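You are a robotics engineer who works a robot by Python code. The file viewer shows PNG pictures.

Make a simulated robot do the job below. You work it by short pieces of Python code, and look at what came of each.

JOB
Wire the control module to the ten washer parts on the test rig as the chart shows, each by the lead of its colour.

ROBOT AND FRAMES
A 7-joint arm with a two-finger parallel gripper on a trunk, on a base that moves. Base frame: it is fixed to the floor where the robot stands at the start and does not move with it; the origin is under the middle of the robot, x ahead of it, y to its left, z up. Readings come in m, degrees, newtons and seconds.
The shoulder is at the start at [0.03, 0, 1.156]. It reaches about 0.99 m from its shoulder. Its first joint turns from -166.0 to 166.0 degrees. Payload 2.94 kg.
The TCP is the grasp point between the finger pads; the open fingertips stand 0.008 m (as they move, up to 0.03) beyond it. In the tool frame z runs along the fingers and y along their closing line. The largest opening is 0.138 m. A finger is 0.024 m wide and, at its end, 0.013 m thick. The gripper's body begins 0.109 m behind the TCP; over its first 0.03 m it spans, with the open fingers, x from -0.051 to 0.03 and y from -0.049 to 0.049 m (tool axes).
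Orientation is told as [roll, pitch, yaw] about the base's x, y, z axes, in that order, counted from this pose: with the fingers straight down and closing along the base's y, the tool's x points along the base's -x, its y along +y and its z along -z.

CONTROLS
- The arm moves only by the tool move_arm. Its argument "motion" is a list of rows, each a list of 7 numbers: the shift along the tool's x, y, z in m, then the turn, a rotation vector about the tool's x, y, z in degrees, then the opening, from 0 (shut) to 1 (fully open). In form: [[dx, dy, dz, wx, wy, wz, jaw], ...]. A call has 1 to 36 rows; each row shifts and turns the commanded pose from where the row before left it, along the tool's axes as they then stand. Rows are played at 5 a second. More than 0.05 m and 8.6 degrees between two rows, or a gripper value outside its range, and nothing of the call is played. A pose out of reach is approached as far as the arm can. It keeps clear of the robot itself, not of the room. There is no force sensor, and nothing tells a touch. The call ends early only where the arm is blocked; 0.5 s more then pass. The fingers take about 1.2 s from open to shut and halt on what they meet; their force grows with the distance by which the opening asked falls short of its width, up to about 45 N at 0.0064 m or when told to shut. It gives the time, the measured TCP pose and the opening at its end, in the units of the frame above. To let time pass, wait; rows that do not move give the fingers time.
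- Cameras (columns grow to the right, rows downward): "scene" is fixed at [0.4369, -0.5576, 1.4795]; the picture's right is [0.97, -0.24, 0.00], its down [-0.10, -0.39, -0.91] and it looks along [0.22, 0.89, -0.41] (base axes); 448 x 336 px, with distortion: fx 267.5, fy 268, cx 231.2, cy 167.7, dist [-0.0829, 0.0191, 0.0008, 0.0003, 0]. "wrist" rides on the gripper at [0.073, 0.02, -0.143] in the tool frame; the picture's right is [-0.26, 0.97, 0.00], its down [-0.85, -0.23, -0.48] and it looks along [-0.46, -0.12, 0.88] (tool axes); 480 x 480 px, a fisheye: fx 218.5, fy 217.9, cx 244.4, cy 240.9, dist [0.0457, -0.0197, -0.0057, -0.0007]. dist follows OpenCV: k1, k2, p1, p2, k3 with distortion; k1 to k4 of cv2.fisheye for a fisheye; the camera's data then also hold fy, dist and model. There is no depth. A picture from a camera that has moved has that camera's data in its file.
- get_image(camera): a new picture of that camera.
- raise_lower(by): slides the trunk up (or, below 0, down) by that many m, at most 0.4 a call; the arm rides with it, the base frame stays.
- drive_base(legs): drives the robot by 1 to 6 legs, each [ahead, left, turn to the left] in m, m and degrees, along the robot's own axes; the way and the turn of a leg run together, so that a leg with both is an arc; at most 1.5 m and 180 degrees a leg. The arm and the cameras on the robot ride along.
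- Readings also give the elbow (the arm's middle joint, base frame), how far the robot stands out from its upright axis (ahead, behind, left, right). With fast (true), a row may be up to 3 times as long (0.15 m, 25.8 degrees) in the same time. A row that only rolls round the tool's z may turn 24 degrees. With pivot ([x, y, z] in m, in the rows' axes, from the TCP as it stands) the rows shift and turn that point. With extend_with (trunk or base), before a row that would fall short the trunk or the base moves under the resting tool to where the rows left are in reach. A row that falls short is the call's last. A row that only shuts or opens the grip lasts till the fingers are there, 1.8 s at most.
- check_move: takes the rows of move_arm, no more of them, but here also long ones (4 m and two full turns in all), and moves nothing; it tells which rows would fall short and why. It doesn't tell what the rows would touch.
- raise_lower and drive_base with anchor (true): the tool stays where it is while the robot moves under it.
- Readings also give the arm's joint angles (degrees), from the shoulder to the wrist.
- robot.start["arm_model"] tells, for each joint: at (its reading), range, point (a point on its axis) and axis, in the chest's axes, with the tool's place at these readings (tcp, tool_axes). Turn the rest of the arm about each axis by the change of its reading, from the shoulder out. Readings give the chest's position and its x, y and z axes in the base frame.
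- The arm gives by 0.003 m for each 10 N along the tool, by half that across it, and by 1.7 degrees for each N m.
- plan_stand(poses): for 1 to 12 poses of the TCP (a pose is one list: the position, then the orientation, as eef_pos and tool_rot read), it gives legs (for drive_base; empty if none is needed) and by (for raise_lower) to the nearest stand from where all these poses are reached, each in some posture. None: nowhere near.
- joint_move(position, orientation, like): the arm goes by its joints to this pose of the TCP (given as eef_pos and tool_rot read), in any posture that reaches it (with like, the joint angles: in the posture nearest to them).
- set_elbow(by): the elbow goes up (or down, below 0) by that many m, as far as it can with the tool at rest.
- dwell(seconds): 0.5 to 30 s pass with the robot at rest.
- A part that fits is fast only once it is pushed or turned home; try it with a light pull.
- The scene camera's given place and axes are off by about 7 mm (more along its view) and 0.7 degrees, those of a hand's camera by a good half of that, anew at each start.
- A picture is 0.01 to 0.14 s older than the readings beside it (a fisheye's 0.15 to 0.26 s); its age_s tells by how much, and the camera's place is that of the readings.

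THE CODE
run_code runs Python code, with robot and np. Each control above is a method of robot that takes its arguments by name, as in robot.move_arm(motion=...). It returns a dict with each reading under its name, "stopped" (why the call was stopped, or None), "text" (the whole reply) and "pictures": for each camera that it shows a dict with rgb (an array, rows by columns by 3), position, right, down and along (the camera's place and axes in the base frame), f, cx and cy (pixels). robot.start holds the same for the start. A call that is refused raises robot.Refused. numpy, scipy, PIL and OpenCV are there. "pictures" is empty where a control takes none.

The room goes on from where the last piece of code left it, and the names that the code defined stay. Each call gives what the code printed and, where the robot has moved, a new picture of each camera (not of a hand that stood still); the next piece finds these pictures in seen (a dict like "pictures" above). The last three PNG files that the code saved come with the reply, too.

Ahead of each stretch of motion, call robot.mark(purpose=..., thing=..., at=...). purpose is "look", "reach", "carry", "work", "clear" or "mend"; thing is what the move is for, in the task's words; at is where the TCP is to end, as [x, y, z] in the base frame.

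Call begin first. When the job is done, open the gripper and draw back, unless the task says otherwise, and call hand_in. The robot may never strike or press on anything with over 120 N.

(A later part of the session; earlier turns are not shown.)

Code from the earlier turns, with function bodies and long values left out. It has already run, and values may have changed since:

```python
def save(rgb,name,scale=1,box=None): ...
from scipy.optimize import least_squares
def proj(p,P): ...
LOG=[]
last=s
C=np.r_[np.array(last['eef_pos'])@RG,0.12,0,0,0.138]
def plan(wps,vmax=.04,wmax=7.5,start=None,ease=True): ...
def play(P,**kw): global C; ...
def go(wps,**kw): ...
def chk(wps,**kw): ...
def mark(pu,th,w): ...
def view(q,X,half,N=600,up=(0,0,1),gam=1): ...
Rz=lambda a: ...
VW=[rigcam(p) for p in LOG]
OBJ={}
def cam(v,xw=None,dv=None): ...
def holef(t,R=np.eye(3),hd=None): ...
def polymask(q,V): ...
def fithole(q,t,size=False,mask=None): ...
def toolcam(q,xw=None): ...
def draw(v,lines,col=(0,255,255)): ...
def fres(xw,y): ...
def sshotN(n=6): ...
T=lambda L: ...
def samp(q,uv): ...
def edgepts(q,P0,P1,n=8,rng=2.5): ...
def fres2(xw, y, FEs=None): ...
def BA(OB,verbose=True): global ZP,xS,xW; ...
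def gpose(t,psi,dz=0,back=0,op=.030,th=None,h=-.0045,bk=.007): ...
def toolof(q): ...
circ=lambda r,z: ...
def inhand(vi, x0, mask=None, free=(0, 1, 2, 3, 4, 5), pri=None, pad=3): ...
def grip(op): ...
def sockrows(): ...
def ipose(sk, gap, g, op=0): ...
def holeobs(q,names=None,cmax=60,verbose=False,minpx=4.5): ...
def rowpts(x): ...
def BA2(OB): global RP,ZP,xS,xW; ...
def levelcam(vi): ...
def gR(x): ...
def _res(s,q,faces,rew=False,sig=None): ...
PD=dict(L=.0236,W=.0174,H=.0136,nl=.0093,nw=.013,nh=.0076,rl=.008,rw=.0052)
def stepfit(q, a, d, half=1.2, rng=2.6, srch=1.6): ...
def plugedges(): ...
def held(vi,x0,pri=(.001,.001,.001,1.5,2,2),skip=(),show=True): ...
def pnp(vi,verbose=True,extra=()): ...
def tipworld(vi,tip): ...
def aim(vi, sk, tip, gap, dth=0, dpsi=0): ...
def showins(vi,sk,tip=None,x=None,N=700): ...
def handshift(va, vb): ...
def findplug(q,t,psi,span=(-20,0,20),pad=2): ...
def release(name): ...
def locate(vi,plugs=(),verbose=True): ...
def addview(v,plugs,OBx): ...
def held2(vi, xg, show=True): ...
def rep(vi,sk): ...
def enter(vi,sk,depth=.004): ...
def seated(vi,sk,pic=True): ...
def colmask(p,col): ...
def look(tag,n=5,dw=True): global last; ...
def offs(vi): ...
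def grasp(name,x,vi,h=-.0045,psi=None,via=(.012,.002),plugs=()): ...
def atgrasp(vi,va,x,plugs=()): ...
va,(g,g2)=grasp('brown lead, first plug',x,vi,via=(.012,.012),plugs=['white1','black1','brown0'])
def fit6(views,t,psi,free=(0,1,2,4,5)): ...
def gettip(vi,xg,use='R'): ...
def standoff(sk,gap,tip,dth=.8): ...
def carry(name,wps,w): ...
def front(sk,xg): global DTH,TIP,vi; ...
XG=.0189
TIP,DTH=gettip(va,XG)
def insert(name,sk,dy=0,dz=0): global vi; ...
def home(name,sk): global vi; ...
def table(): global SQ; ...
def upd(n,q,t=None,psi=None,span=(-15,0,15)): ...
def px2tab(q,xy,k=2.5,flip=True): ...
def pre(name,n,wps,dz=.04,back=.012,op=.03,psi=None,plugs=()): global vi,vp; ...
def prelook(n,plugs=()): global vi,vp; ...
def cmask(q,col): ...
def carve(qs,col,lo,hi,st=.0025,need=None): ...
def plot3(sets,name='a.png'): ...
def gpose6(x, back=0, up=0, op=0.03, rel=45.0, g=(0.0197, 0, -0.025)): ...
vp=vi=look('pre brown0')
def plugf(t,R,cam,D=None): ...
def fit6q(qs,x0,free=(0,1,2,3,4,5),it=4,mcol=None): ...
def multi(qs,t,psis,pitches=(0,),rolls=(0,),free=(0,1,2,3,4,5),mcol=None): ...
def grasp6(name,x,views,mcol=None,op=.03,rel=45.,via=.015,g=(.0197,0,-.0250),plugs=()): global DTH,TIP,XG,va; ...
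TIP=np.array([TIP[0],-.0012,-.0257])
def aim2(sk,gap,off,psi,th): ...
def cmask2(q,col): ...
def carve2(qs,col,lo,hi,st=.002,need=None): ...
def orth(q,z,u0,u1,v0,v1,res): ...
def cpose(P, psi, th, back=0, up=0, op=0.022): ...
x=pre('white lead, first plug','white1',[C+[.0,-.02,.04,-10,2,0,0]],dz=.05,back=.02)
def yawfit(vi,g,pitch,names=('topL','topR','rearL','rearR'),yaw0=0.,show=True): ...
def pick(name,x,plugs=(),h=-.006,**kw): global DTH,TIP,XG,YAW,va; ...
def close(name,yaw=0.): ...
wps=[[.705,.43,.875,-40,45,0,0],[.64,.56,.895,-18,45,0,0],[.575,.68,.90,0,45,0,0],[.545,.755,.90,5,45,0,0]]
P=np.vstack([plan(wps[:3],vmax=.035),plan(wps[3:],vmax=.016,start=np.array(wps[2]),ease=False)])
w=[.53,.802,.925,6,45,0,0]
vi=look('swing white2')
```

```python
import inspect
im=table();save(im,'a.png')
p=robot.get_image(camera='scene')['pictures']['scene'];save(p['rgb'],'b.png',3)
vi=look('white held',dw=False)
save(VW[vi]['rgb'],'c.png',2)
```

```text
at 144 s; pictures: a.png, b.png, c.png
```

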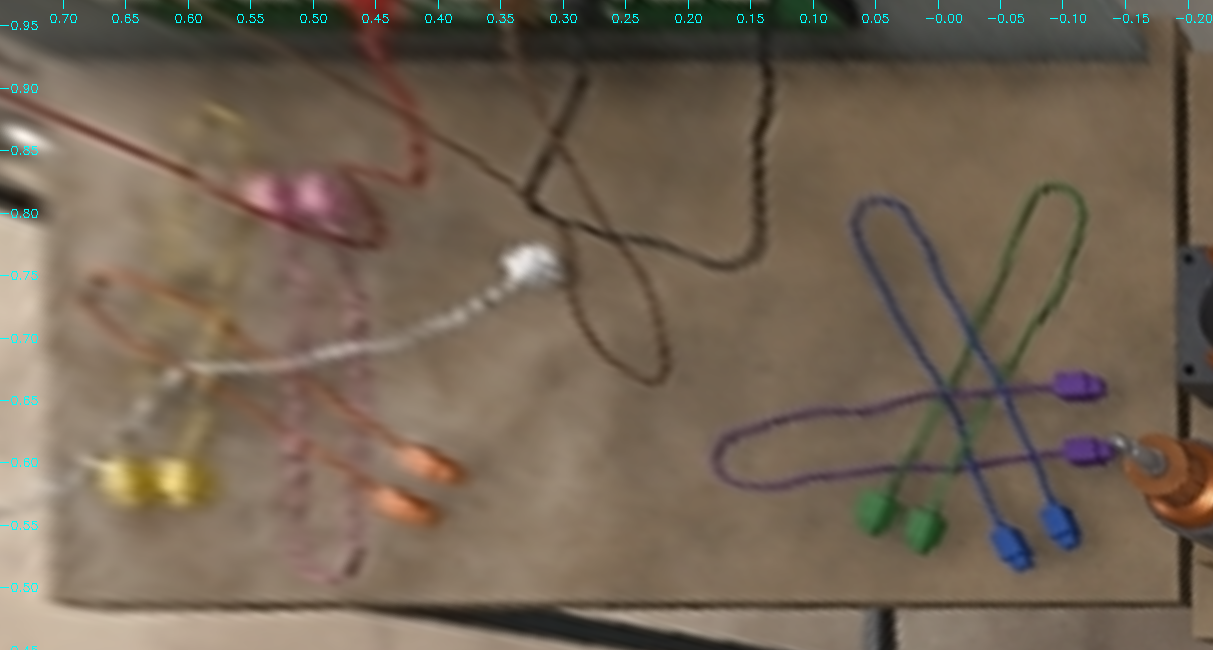

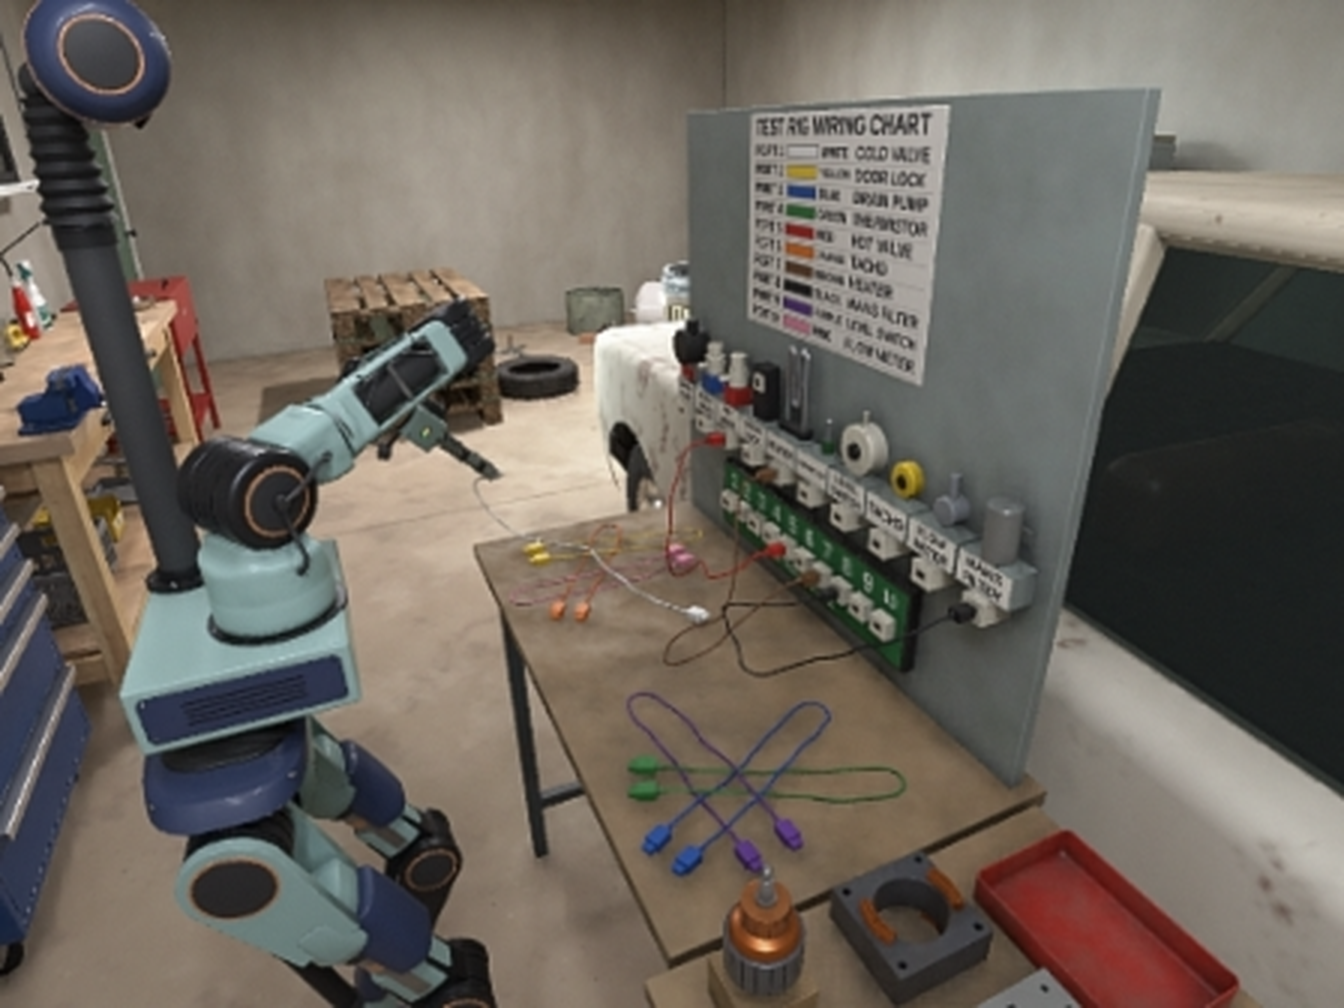

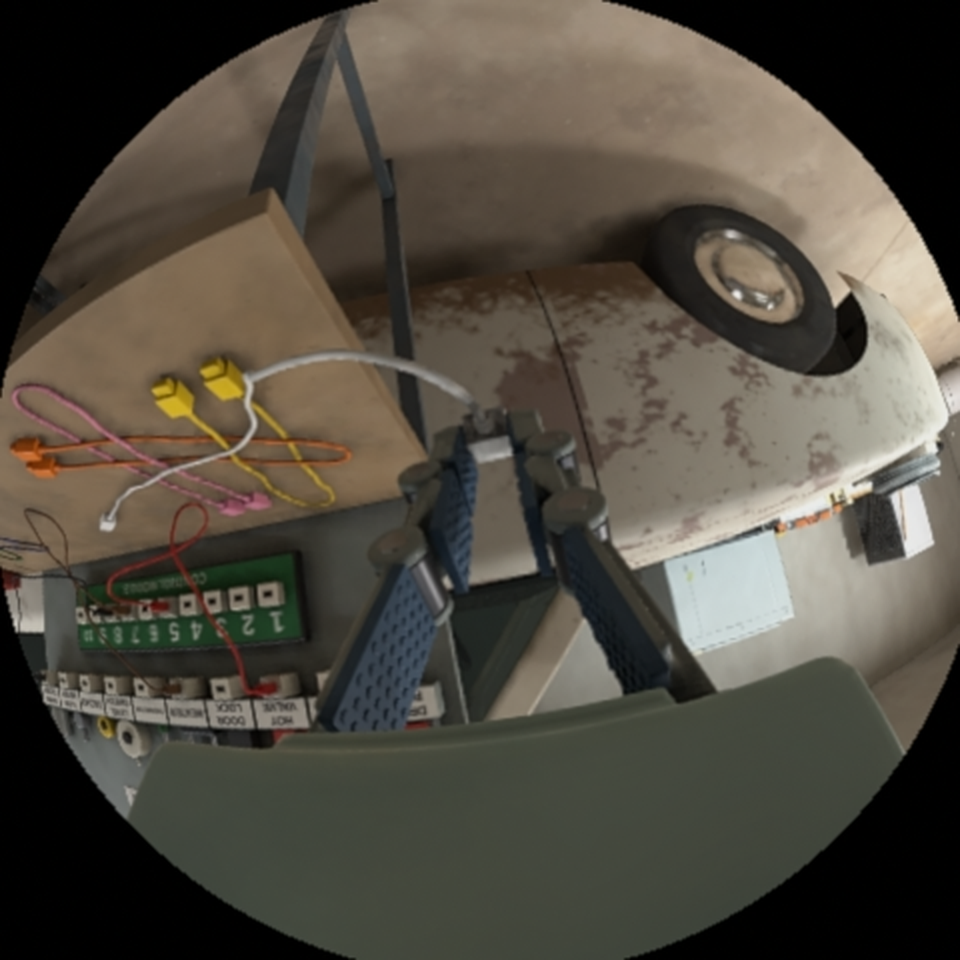

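```python
w=standoff('P1',.009,TIP,DTH+1);print(w.round(4))
r=carry('white lead',[[.58,.745,1.0,4,45,0,0],[.72,.64,.985,0,45.5,0,0],[.80,.56,.937,0,w[4],0,0]],w)
front('P1',XG)
save(VW[vi]['rgb'][::-1,::-1],'b.png',2);save(table(),'c.png')
```

```text
[ 0.8387  0.4869  0.9295  0.     46.6069  0.      0.    ]
t 147.6 stop None rig [0.8396 0.4886 0.9289] rot [0.0, -46.5, 11.4] op 0.0183 q [14.8, 67.8, 63.1, 100.9, -124.2, 60.8, 103.4]
   err mm,deg [ 1.   1.6 -0.6] [-0.    0.11  0.  ]
pnp ['P4', 'drain'] rms 0.02 off [1.29 0.26 0.8 ] [-0.01  0.02 -0.01]
rearTop 2.75 (snr 12) bottom 2.85 (5) front/nose 1.90 (23) frontR 1.90 (9); nose-front 0.45
   pitch 2.1 tip [ 42.07   0.7  -23.83]
   TIP [-8.72 -0.05  0.94]
at 148 s; pictures: scene, wrist, a.png, b.png, c.png
```

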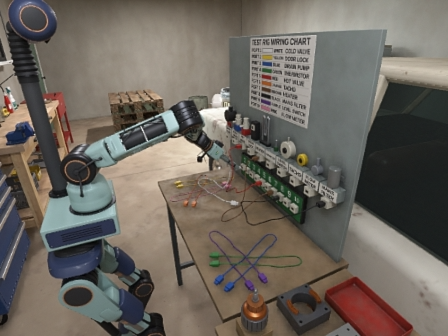

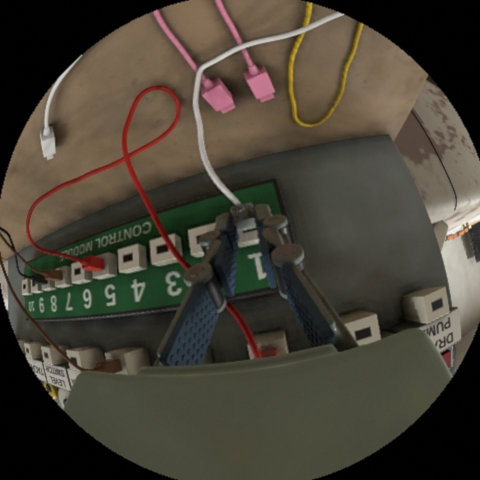

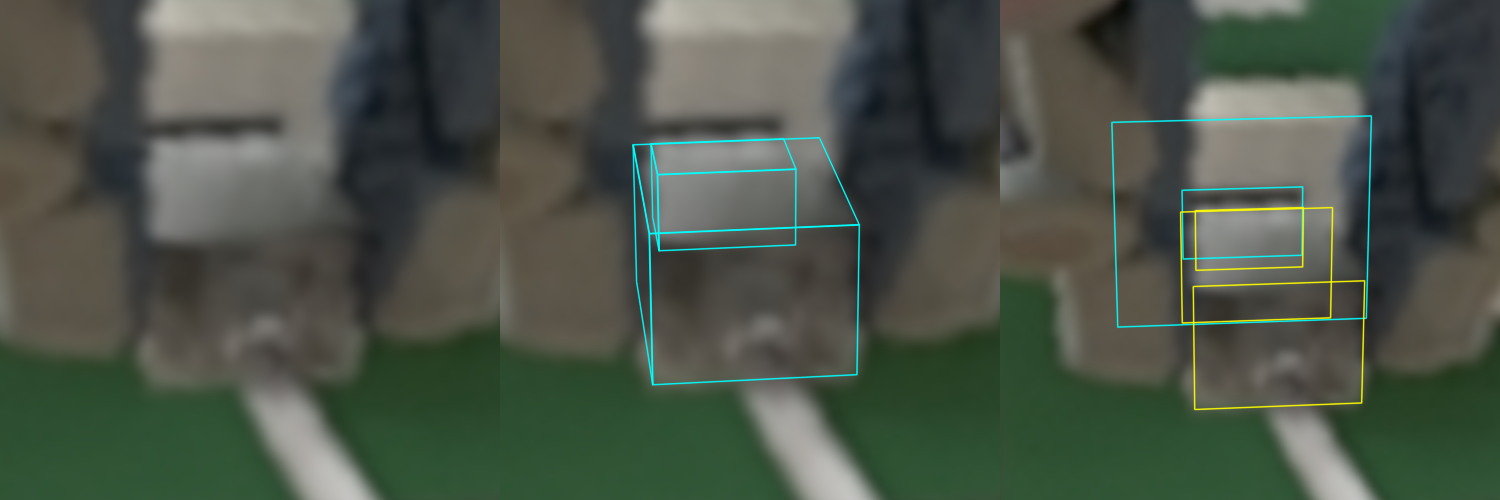

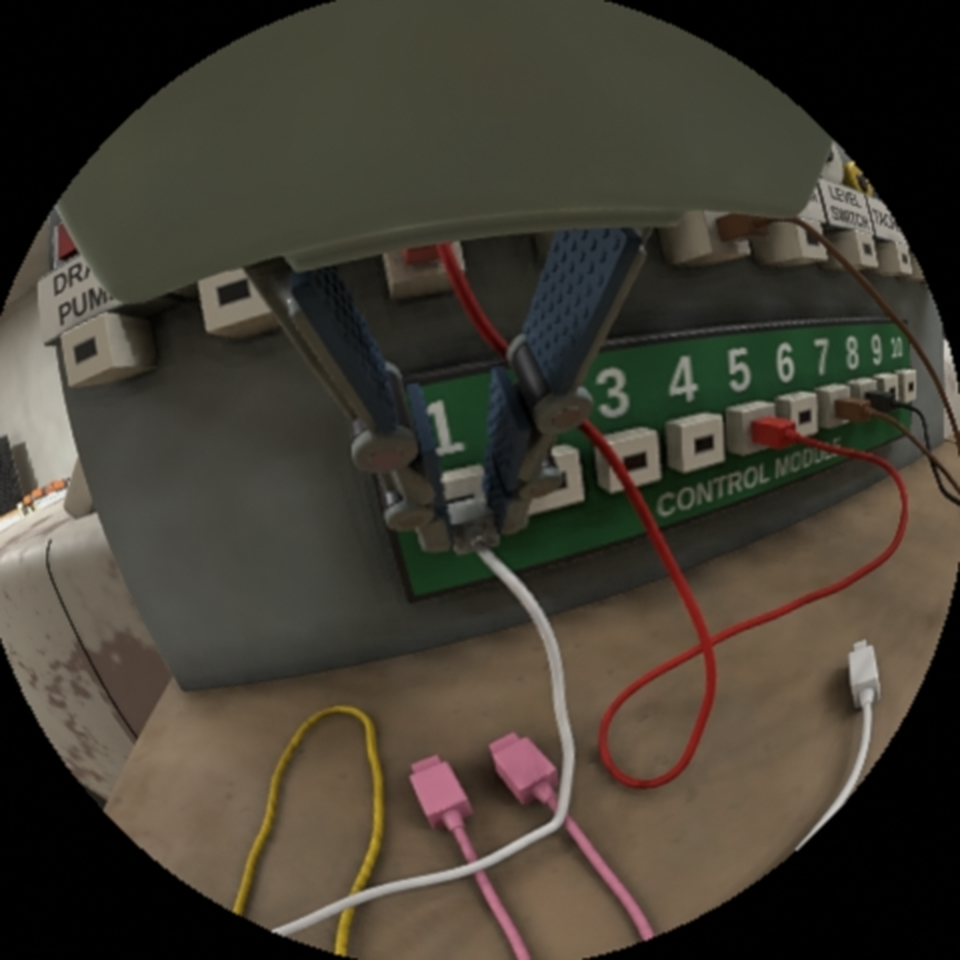

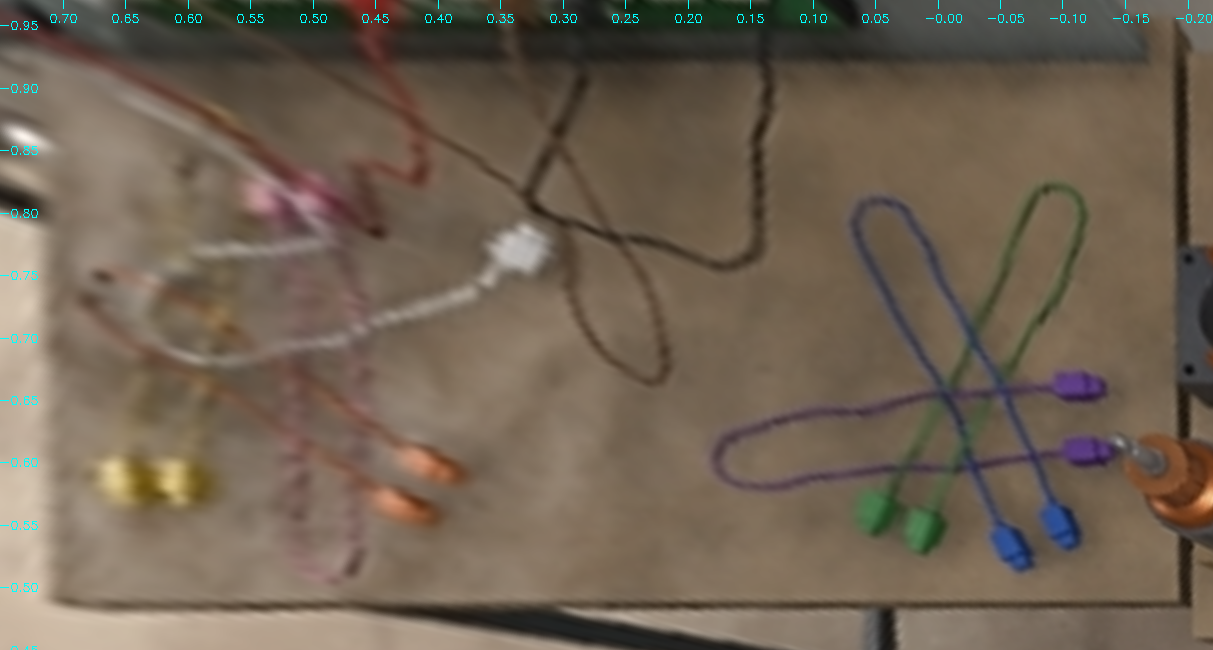

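```python
lc=levelcam(vi);xx=np.r_[TIP-gR([0,0,0,0,DTH,0])@[.0211,0,0],0,DTH,0];vv=view(lc,[.0195,0,-.020],.016,700,gam=1)
raw=vv['rgb'].astype(float);enh=np.clip((raw-60)*2.2,0,255);g=raw.mean(2,keepdims=True);enh=np.clip((g-50)*1.8+(raw-g)*5,0,255).astype(np.uint8)
vv['rgb']=enh.copy();im=draw(vv,[f[0] for f in plugf(xx[:3],gR(xx),lc['position']) if f[1]<7])
save(np.hstack([enh,im]),'a.png')
q=cam(vi);t=px2tab(q,(863,675),2);print(t)
save(np.hstack([view(q,t,.03,600,gam=.8)['rgb'],view(SQ,t,.03,600,gam=.8)['rgb']]),'b.png')
```

```text
[0.7708 0.3244 0.8088]
at 148 s; pictures: a.png, b.png
```

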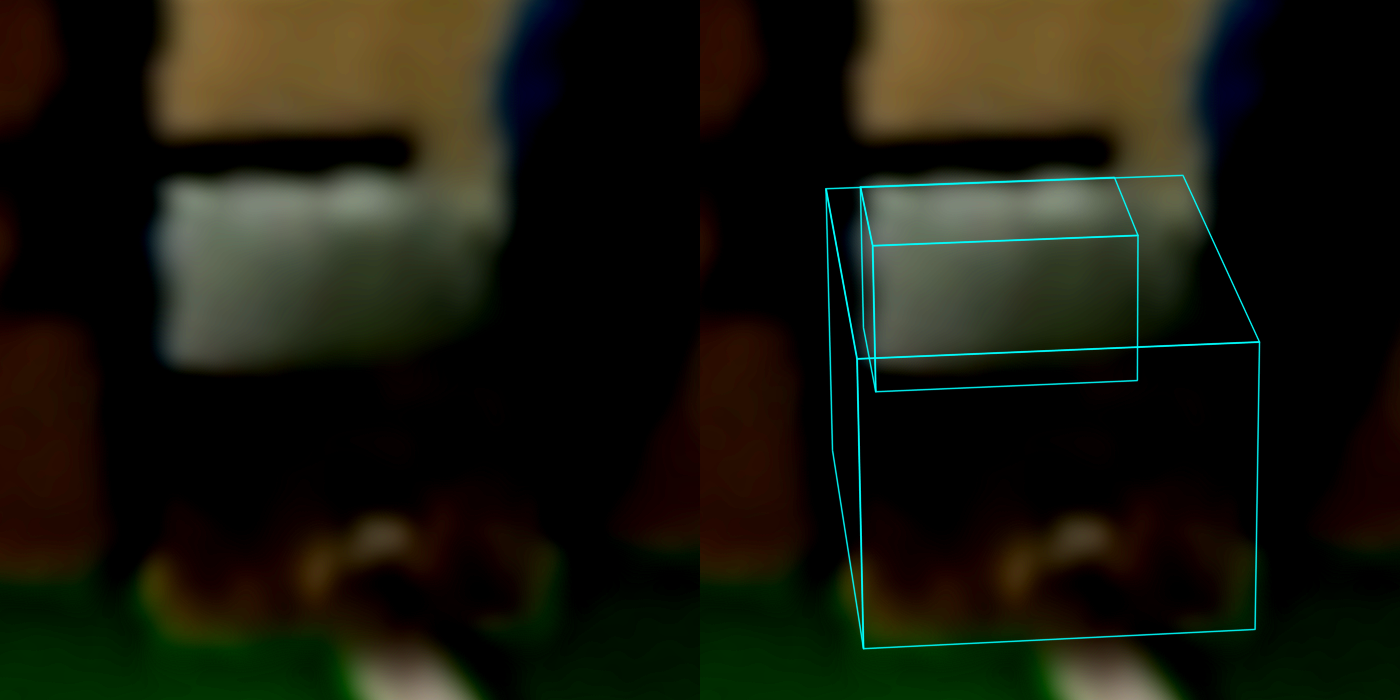

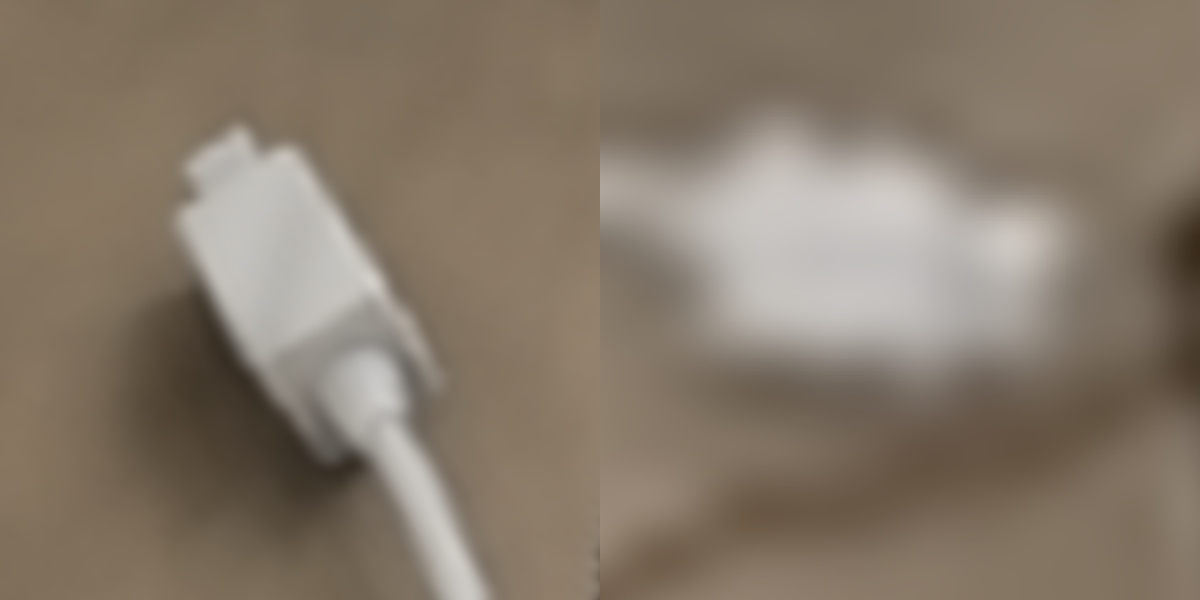

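```python
ok=insert('white lead','P1')
```

```text
t 149.7 stop None rig [0.8523 0.4887 0.9283] rot [-0.5, -46.6, 11.6] op 0.0183 q [13.7, 68.5, 62.3, 97.8, -123.6, 59.9, 101.7]
   err mm,deg [-2.4  1.7  0.1] [-0.34  0.46 -0.16]
pnp ['P3', 'P4', 'drain'] rms 0.02 off [-2.23  0.7   0.69] [-0.39  0.38 -0.21]
   TIP [ 3.85  0.14 -0.37]
t 151.2 stop None rig [0.8571 0.4887 0.9292] rot [-0.7, -46.0, 11.9] op 0.0183 q [13.4, 68.7, 62.2, 96.1, -122.1, 59.0, 99.7]
   err mm,deg [-8.3  1.7  1. ] [-0.49  1.06 -0.01]
pnp ['P3', 'P4', 'drain'] rms 0.02 off [-8.17  0.74  1.34] [-0.47  1.17 -0.07]
   TIP [ 8.31  0.25 -0.31]
t 152.5 stop None rig [0.8553 0.4888 0.9293] rot [-0.6, -46.9, 11.8] op 0.0183 q [13.7, 68.4, 62.0, 97.6, -124.0, 59.2, 101.7]
   err mm,deg [1.2 1.8 1.1] [-0.41  0.16 -0.04]
pnp ['P3', 'P4', 'drain'] rms 0.02 off [2.65 0.46 0.49] [-0.26 -0.14  0.04]
   TIP [ 8.27  0.14 -0.19]
rearTop 2.70 (snr 14) bottom 2.85 (5) front/nose 1.90 (19) frontR 2.25 (5); nose-front 0.45
HOLDS
at 153 s; pictures: scene, wrist, a.png
```

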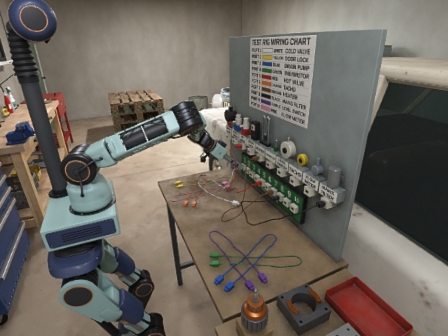

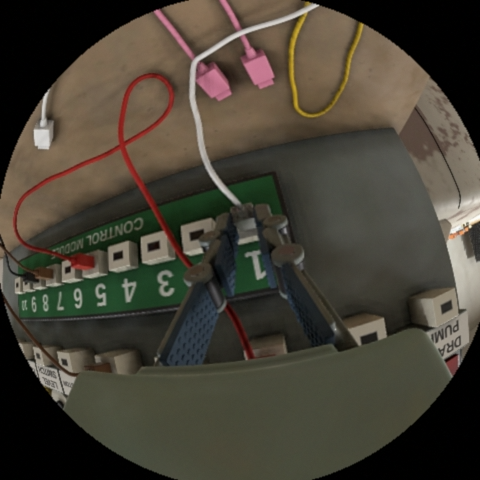

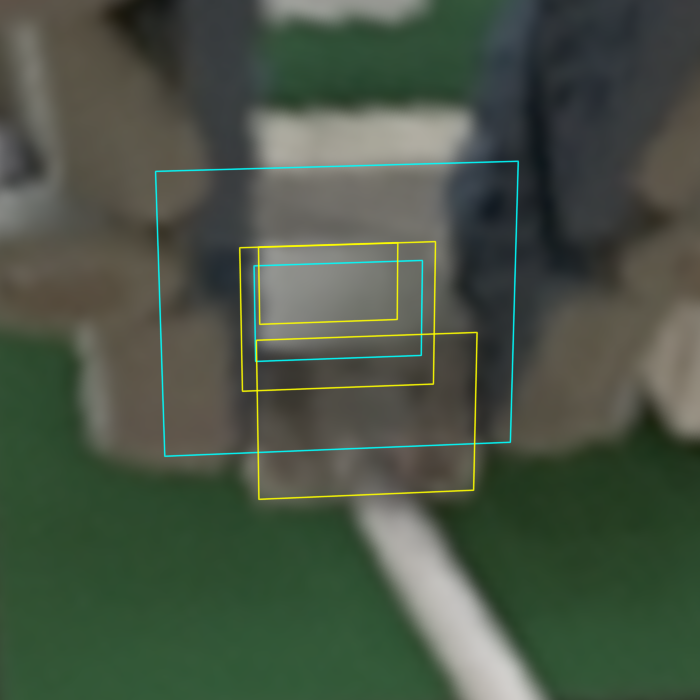

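```python
q=cam(vi);t=px2tab(q,(44,133),1,flip=False);print(t)
im=table()
x6,c,sd,obs=multi([q],t,(-45,-30,-60),rolls=(0,45,90,-45))
save(np.hstack([view(q,t,.03,600,gam=.8)['rgb'],obs[0].pic(600)[:,600:],view(SQ,t,.03,600,gam=.8)['rgb']]),'b.png');save(im,'c.png')
```

```text
[0.777  0.3326 0.8088]
    [  0.7766   0.33     0.806   -0.5441   1.2813 -48.6742] 47.7
    [  0.7769   0.3293   0.8054  -0.3473   1.0252 -48.5957] 49.5
    [  0.7796   0.3225   0.7993  -0.5651  -0.5933 -47.6605] 52.6
at 153 s; pictures: b.png, c.png
```

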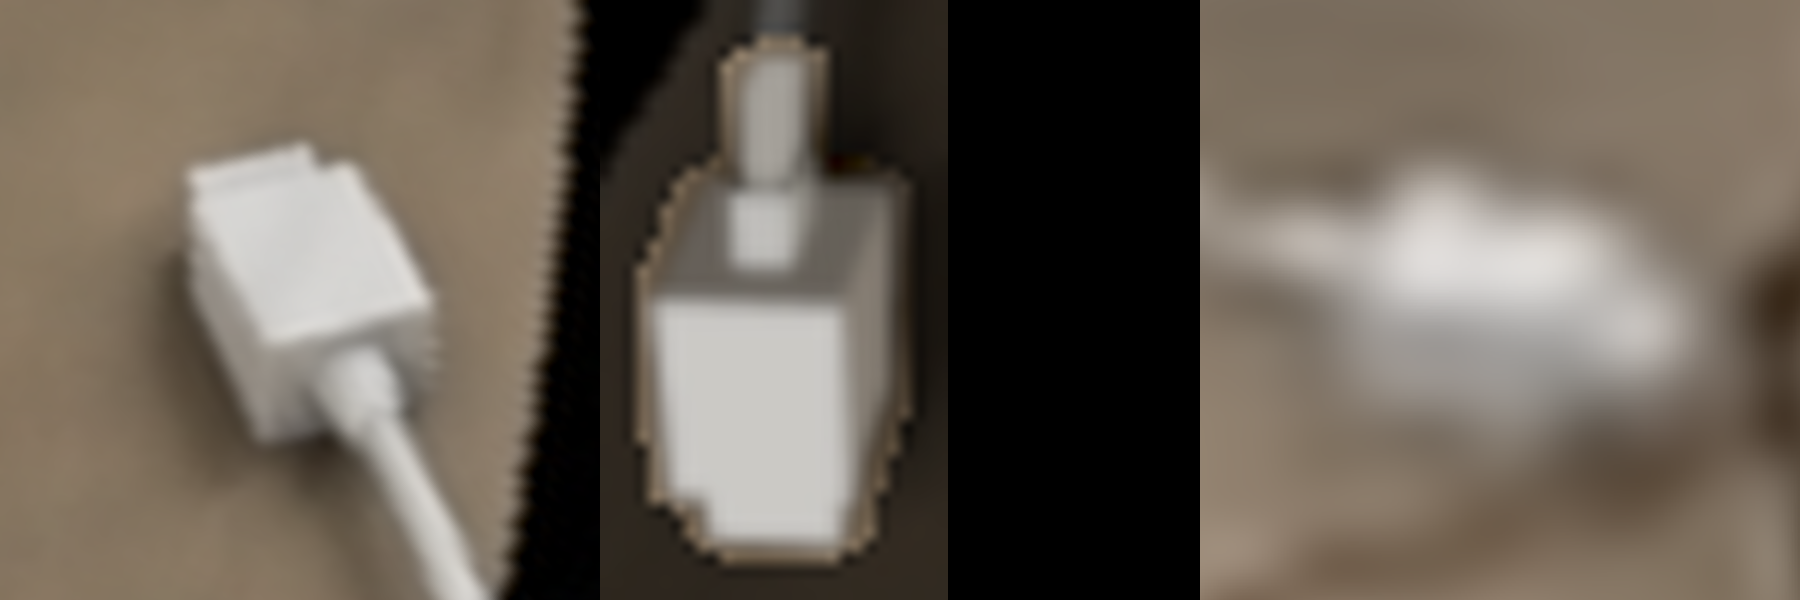

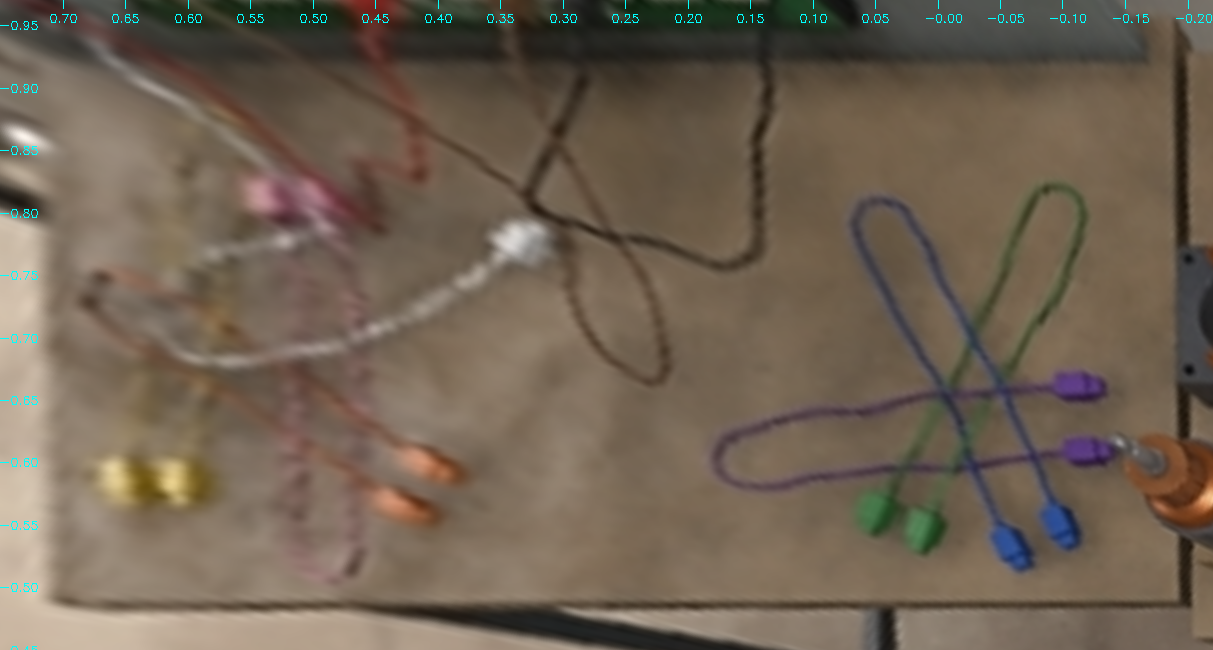

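```python
OBJ['white0'].update(t=np.array([.776,.332,ZP]),psi=-48.7)
a=release('white lead')
x=pre('white lead','white0',[a,[.745,.47,.955,-15,45,0,.03]],plugs=[])
```

```text
t 153.9 stop None rig [0.8581 0.4881 0.9273] rot [-0.3, -47.0, 11.8] op 0.0299 q [13.6, 68.6, 61.8, 97.3, -124.3, 59.1, 101.8]
   err mm,deg [ 2.   1.1 -0.9] [-0.2   0.06  0.18]
t 156.3 stop None rig [0.7557 0.3558 0.8749] rot [-0.1, -44.9, -37.2] op 0.0299 q [11.1, 71.8, 58.5, 100.5, -108.5, 89.2, 139.0]
   err mm,deg [0.7 0.  0.9] [0.03 0.12 0.03]
loc ['P2', 'P4'] [[-0.1, 0.0], [0.1, -0.0]] off [1.4  0.08 1.59] [-0.15  0.16  0.11]
white0 [  0.7748   0.3321 -50.2021] 33 [0.     0.     0.0908]
  6dof [  0.7747   0.3322   0.8088   0.3915   1.0769 -50.2432] 28
at 157 s; pictures: scene, wrist, a.png, b.png
```

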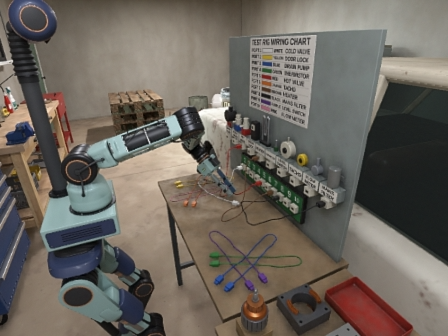

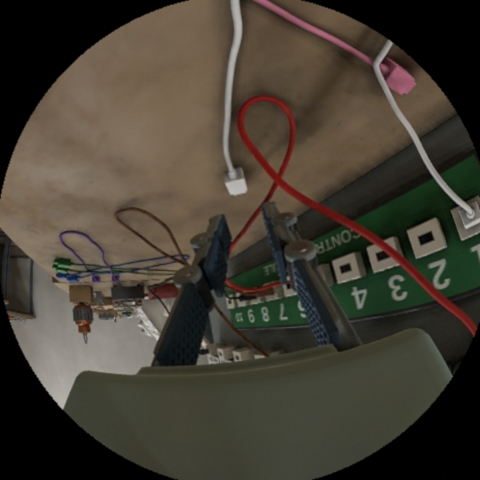

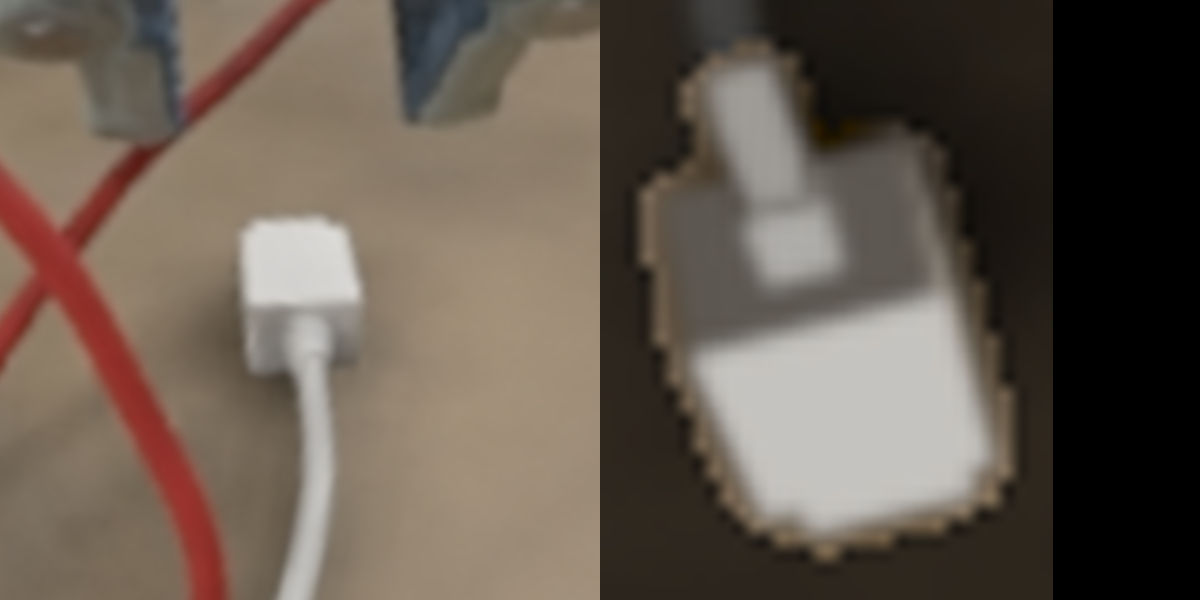

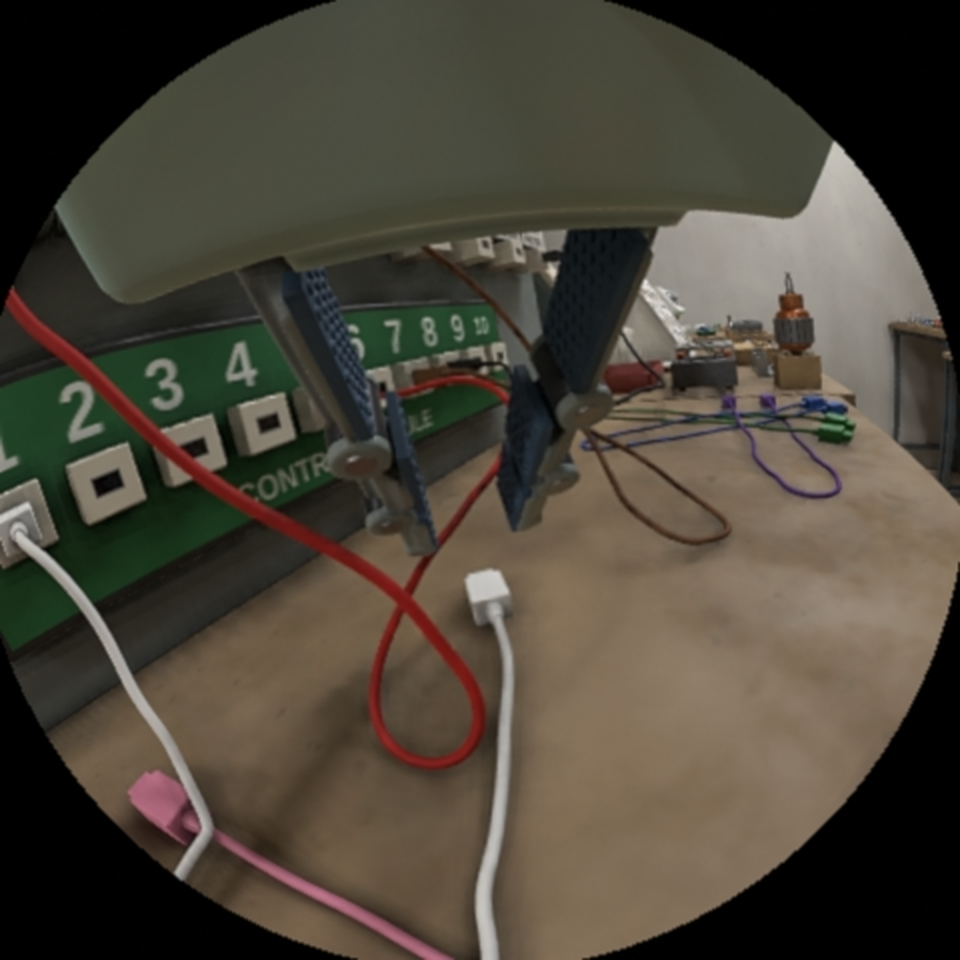

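```python
pick('white lead',x)
```

```text
t 157.8 stop None rig [0.762  0.3495 0.8335] rot [0.0, -45.1, -38.5] op 0.0299 q [9.7, 76.2, 55.3, 97.2, -111.4, 87.6, 140.9]
   err mm,deg [1.3 2.3 2.6] [-0.08 -0.06  0.3 ]
loc ['P2', 'P3'] [[-0.0, -0.0], [0.0, -0.0]] off [1.3  1.82 1.8 ] [-0.07 -0.21  0.31]
in jaws: on bench [ 21.4  -3.3 -24. ] from pre [ 21.   -1.2 -24. ] tri [ 16.1  -1.9 -21.3] yaw -3.2 c 163
rearTop 1.50 (snr 27) bottom 0.25 (2) front/nose 1.25 (9) frontR 1.15 (45); nose-front 0.45
   pitch 0.8 tip [ 42.32   0.7  -24.39]
   y -4.06 yaw -5.8 sd 0.4 [('topL', 0.2), ('topL', 0.0), ('topL', 0.2), ('topL', -0.1), ('topR', -0.1), ('rearL', -0.4), ('rearL', -0.0), ('rearL', -0.1), ('rearR', -0.1), ('rearR', 0.4)]
Traceback (most recent call last):
  File "code93", line 1, in <module>
    pick('white lead',x)
    ~~~~^^^^^^^^^^^^^^^^
  File "code83", line 29, in pick
    assert abs(g[1])<.003 and abs(XG-.0197)<.003,'off'
           ^^^^^^^^^^^^^^^^^^^^^^^^^^^^^^^^^^^^^
AssertionError: off
at 158 s; pictures: scene, wrist, a.png
```

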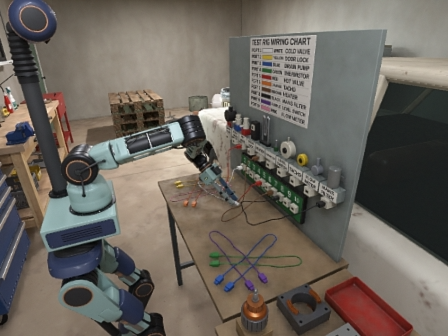

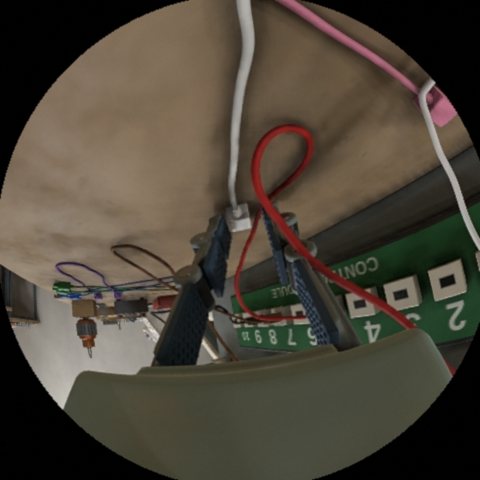

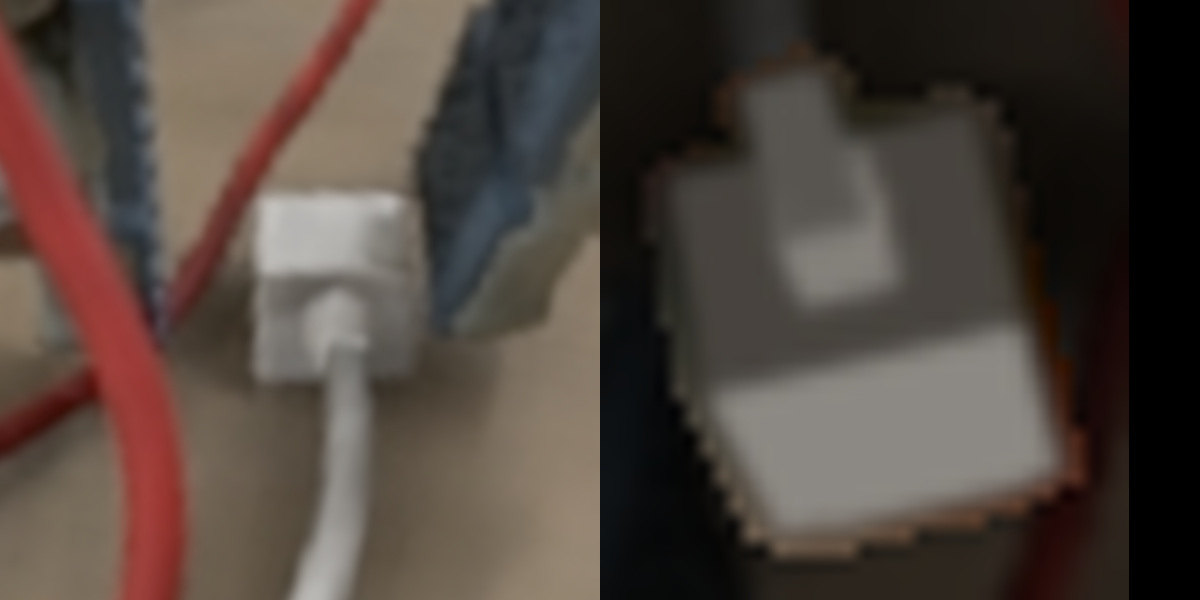

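```python
q=cam(va);im=table()
a=view(q,[.775,.335,.812],.06,900,gam=.75)['rgb'];b=view(SQ,[.775,.345,.82],.08,900,gam=.75)['rgb']
save(np.hstack([a,b]),'a.png');save(q['rgb'][::-1,::-1],'b.png',2.5)
x6,c,sd,obs=multi([q],[.7748,.3321,ZP],(-50,-55),mcol=['red']);print(sd)
```

```text
[  0.7796   0.321    0.8042  -3.0204  -0.8771 -52.9976] 116.9
    [  0.7816   0.3181   0.8027  -3.0964  -1.3095 -52.9027] 117.3
[0.0003 0.0004 0.0002 0.5532 0.272  0.3189]
at 158 s; pictures: a.png, b.png
```

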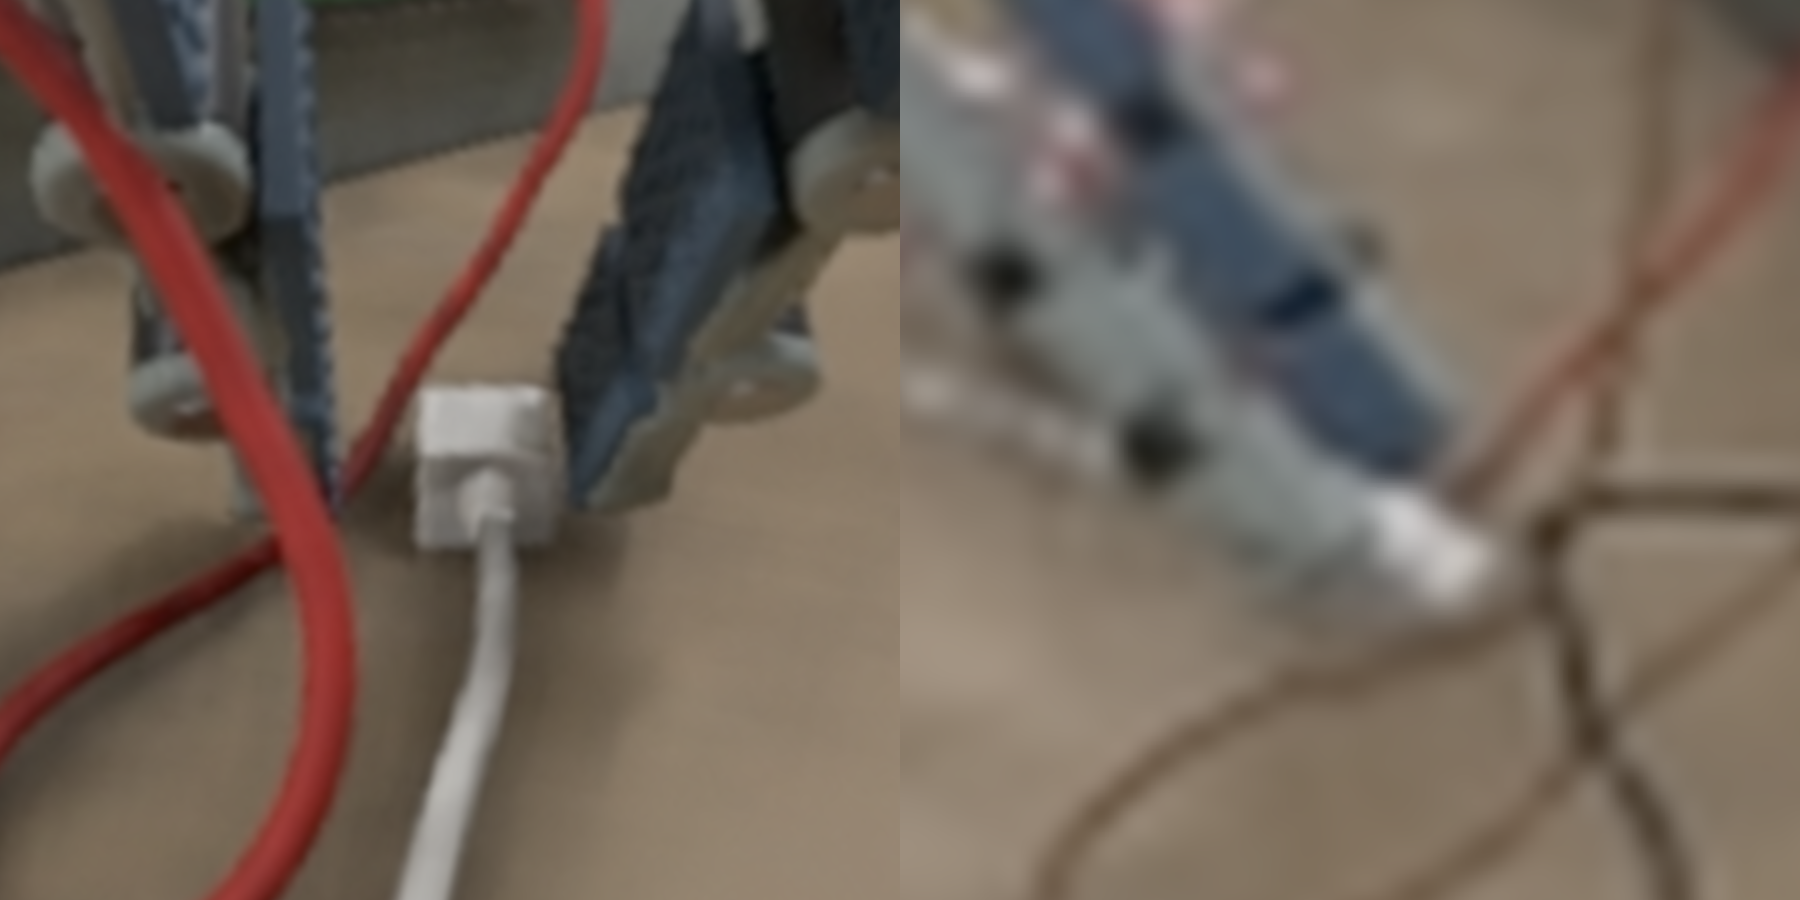

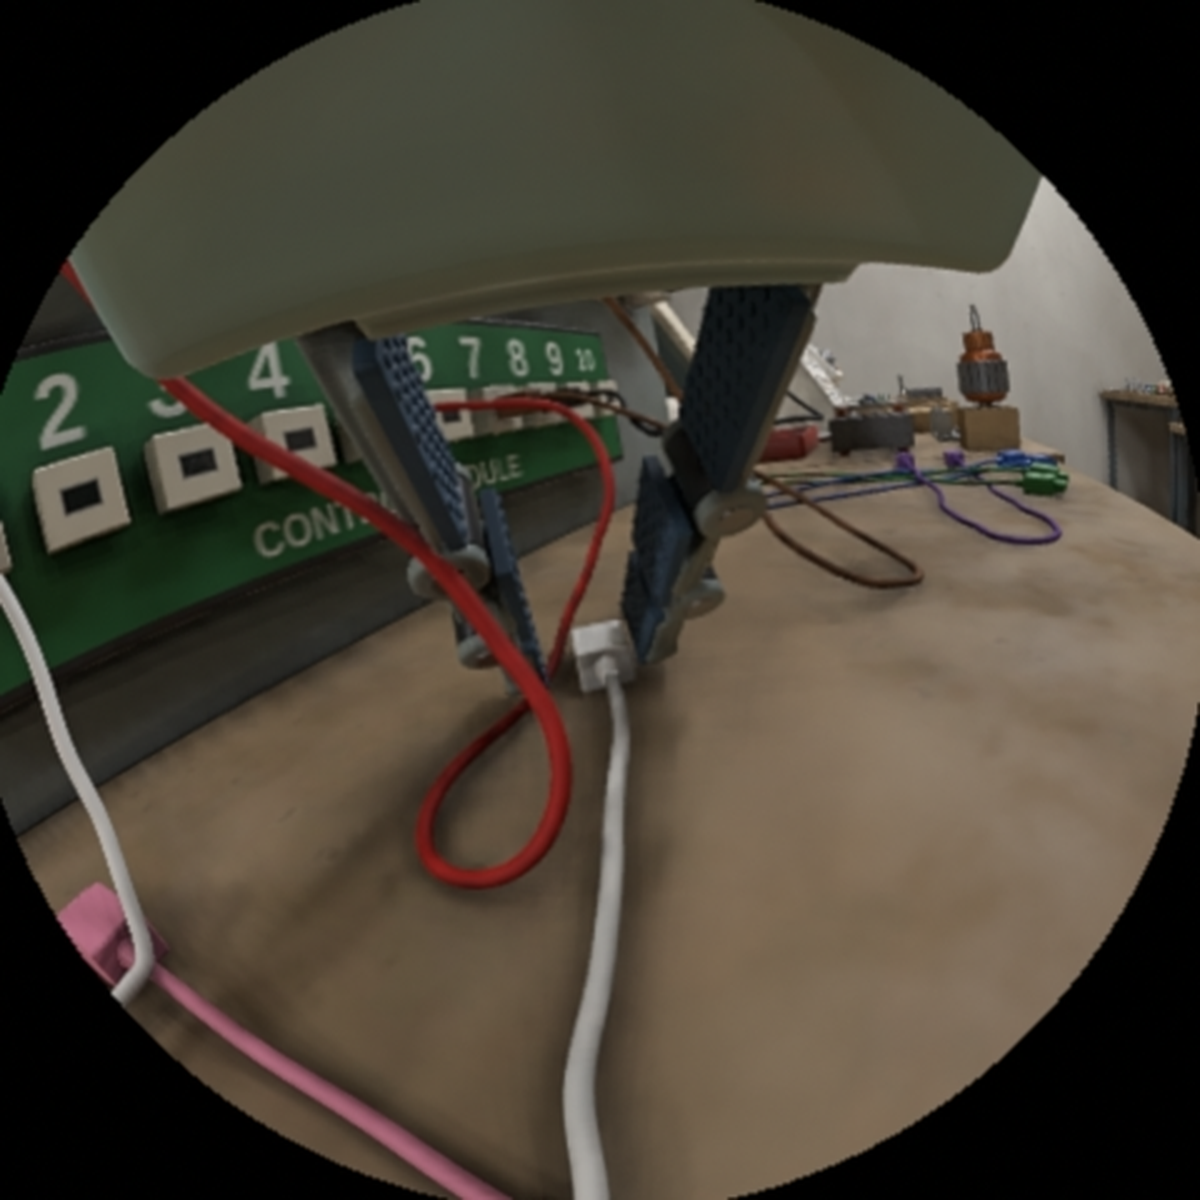

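```python
n=Rz(C[3])[:,0];l=Rz(C[3])[:,1]
w1=C.copy();w1[:3]+=-.008*n+[0,0,.007];w2=C.copy();w2[:3]+=-.036*n-.005*l+[0,0,.006];w2[3]-=2.5
mark('mend','white lead',w2);go([w1,w2],vmax=.02)
x=prelook('white0')
```

```text
t 159.3 stop None rig [0.7355 0.3732 0.8377] rot [0.2, -45.0, -41.4] op 0.0299 q [7.0, 77.3, 57.2, 97.7, -109.0, 92.1, 145.2]
   err mm,deg [1.6 1.6 0.8] [ 0.09 -0.11  0.04]
loc ['P2', 'P3', 'P4'] [[-0.1, 0.0], [0.0, -0.0], [0.0, 0.0]] off [2.04 0.63 0.89] [ 0.05 -0.03  0.  ]
white0 [  0.7721   0.3301 -54.4593] 467 [0.0003 0.0003 0.8613]
  6dof [  0.7722   0.3293   0.8088   2.2717  -1.9797 -55.2802] 454
at 160 s; pictures: scene, wrist, a.png, b.png
```

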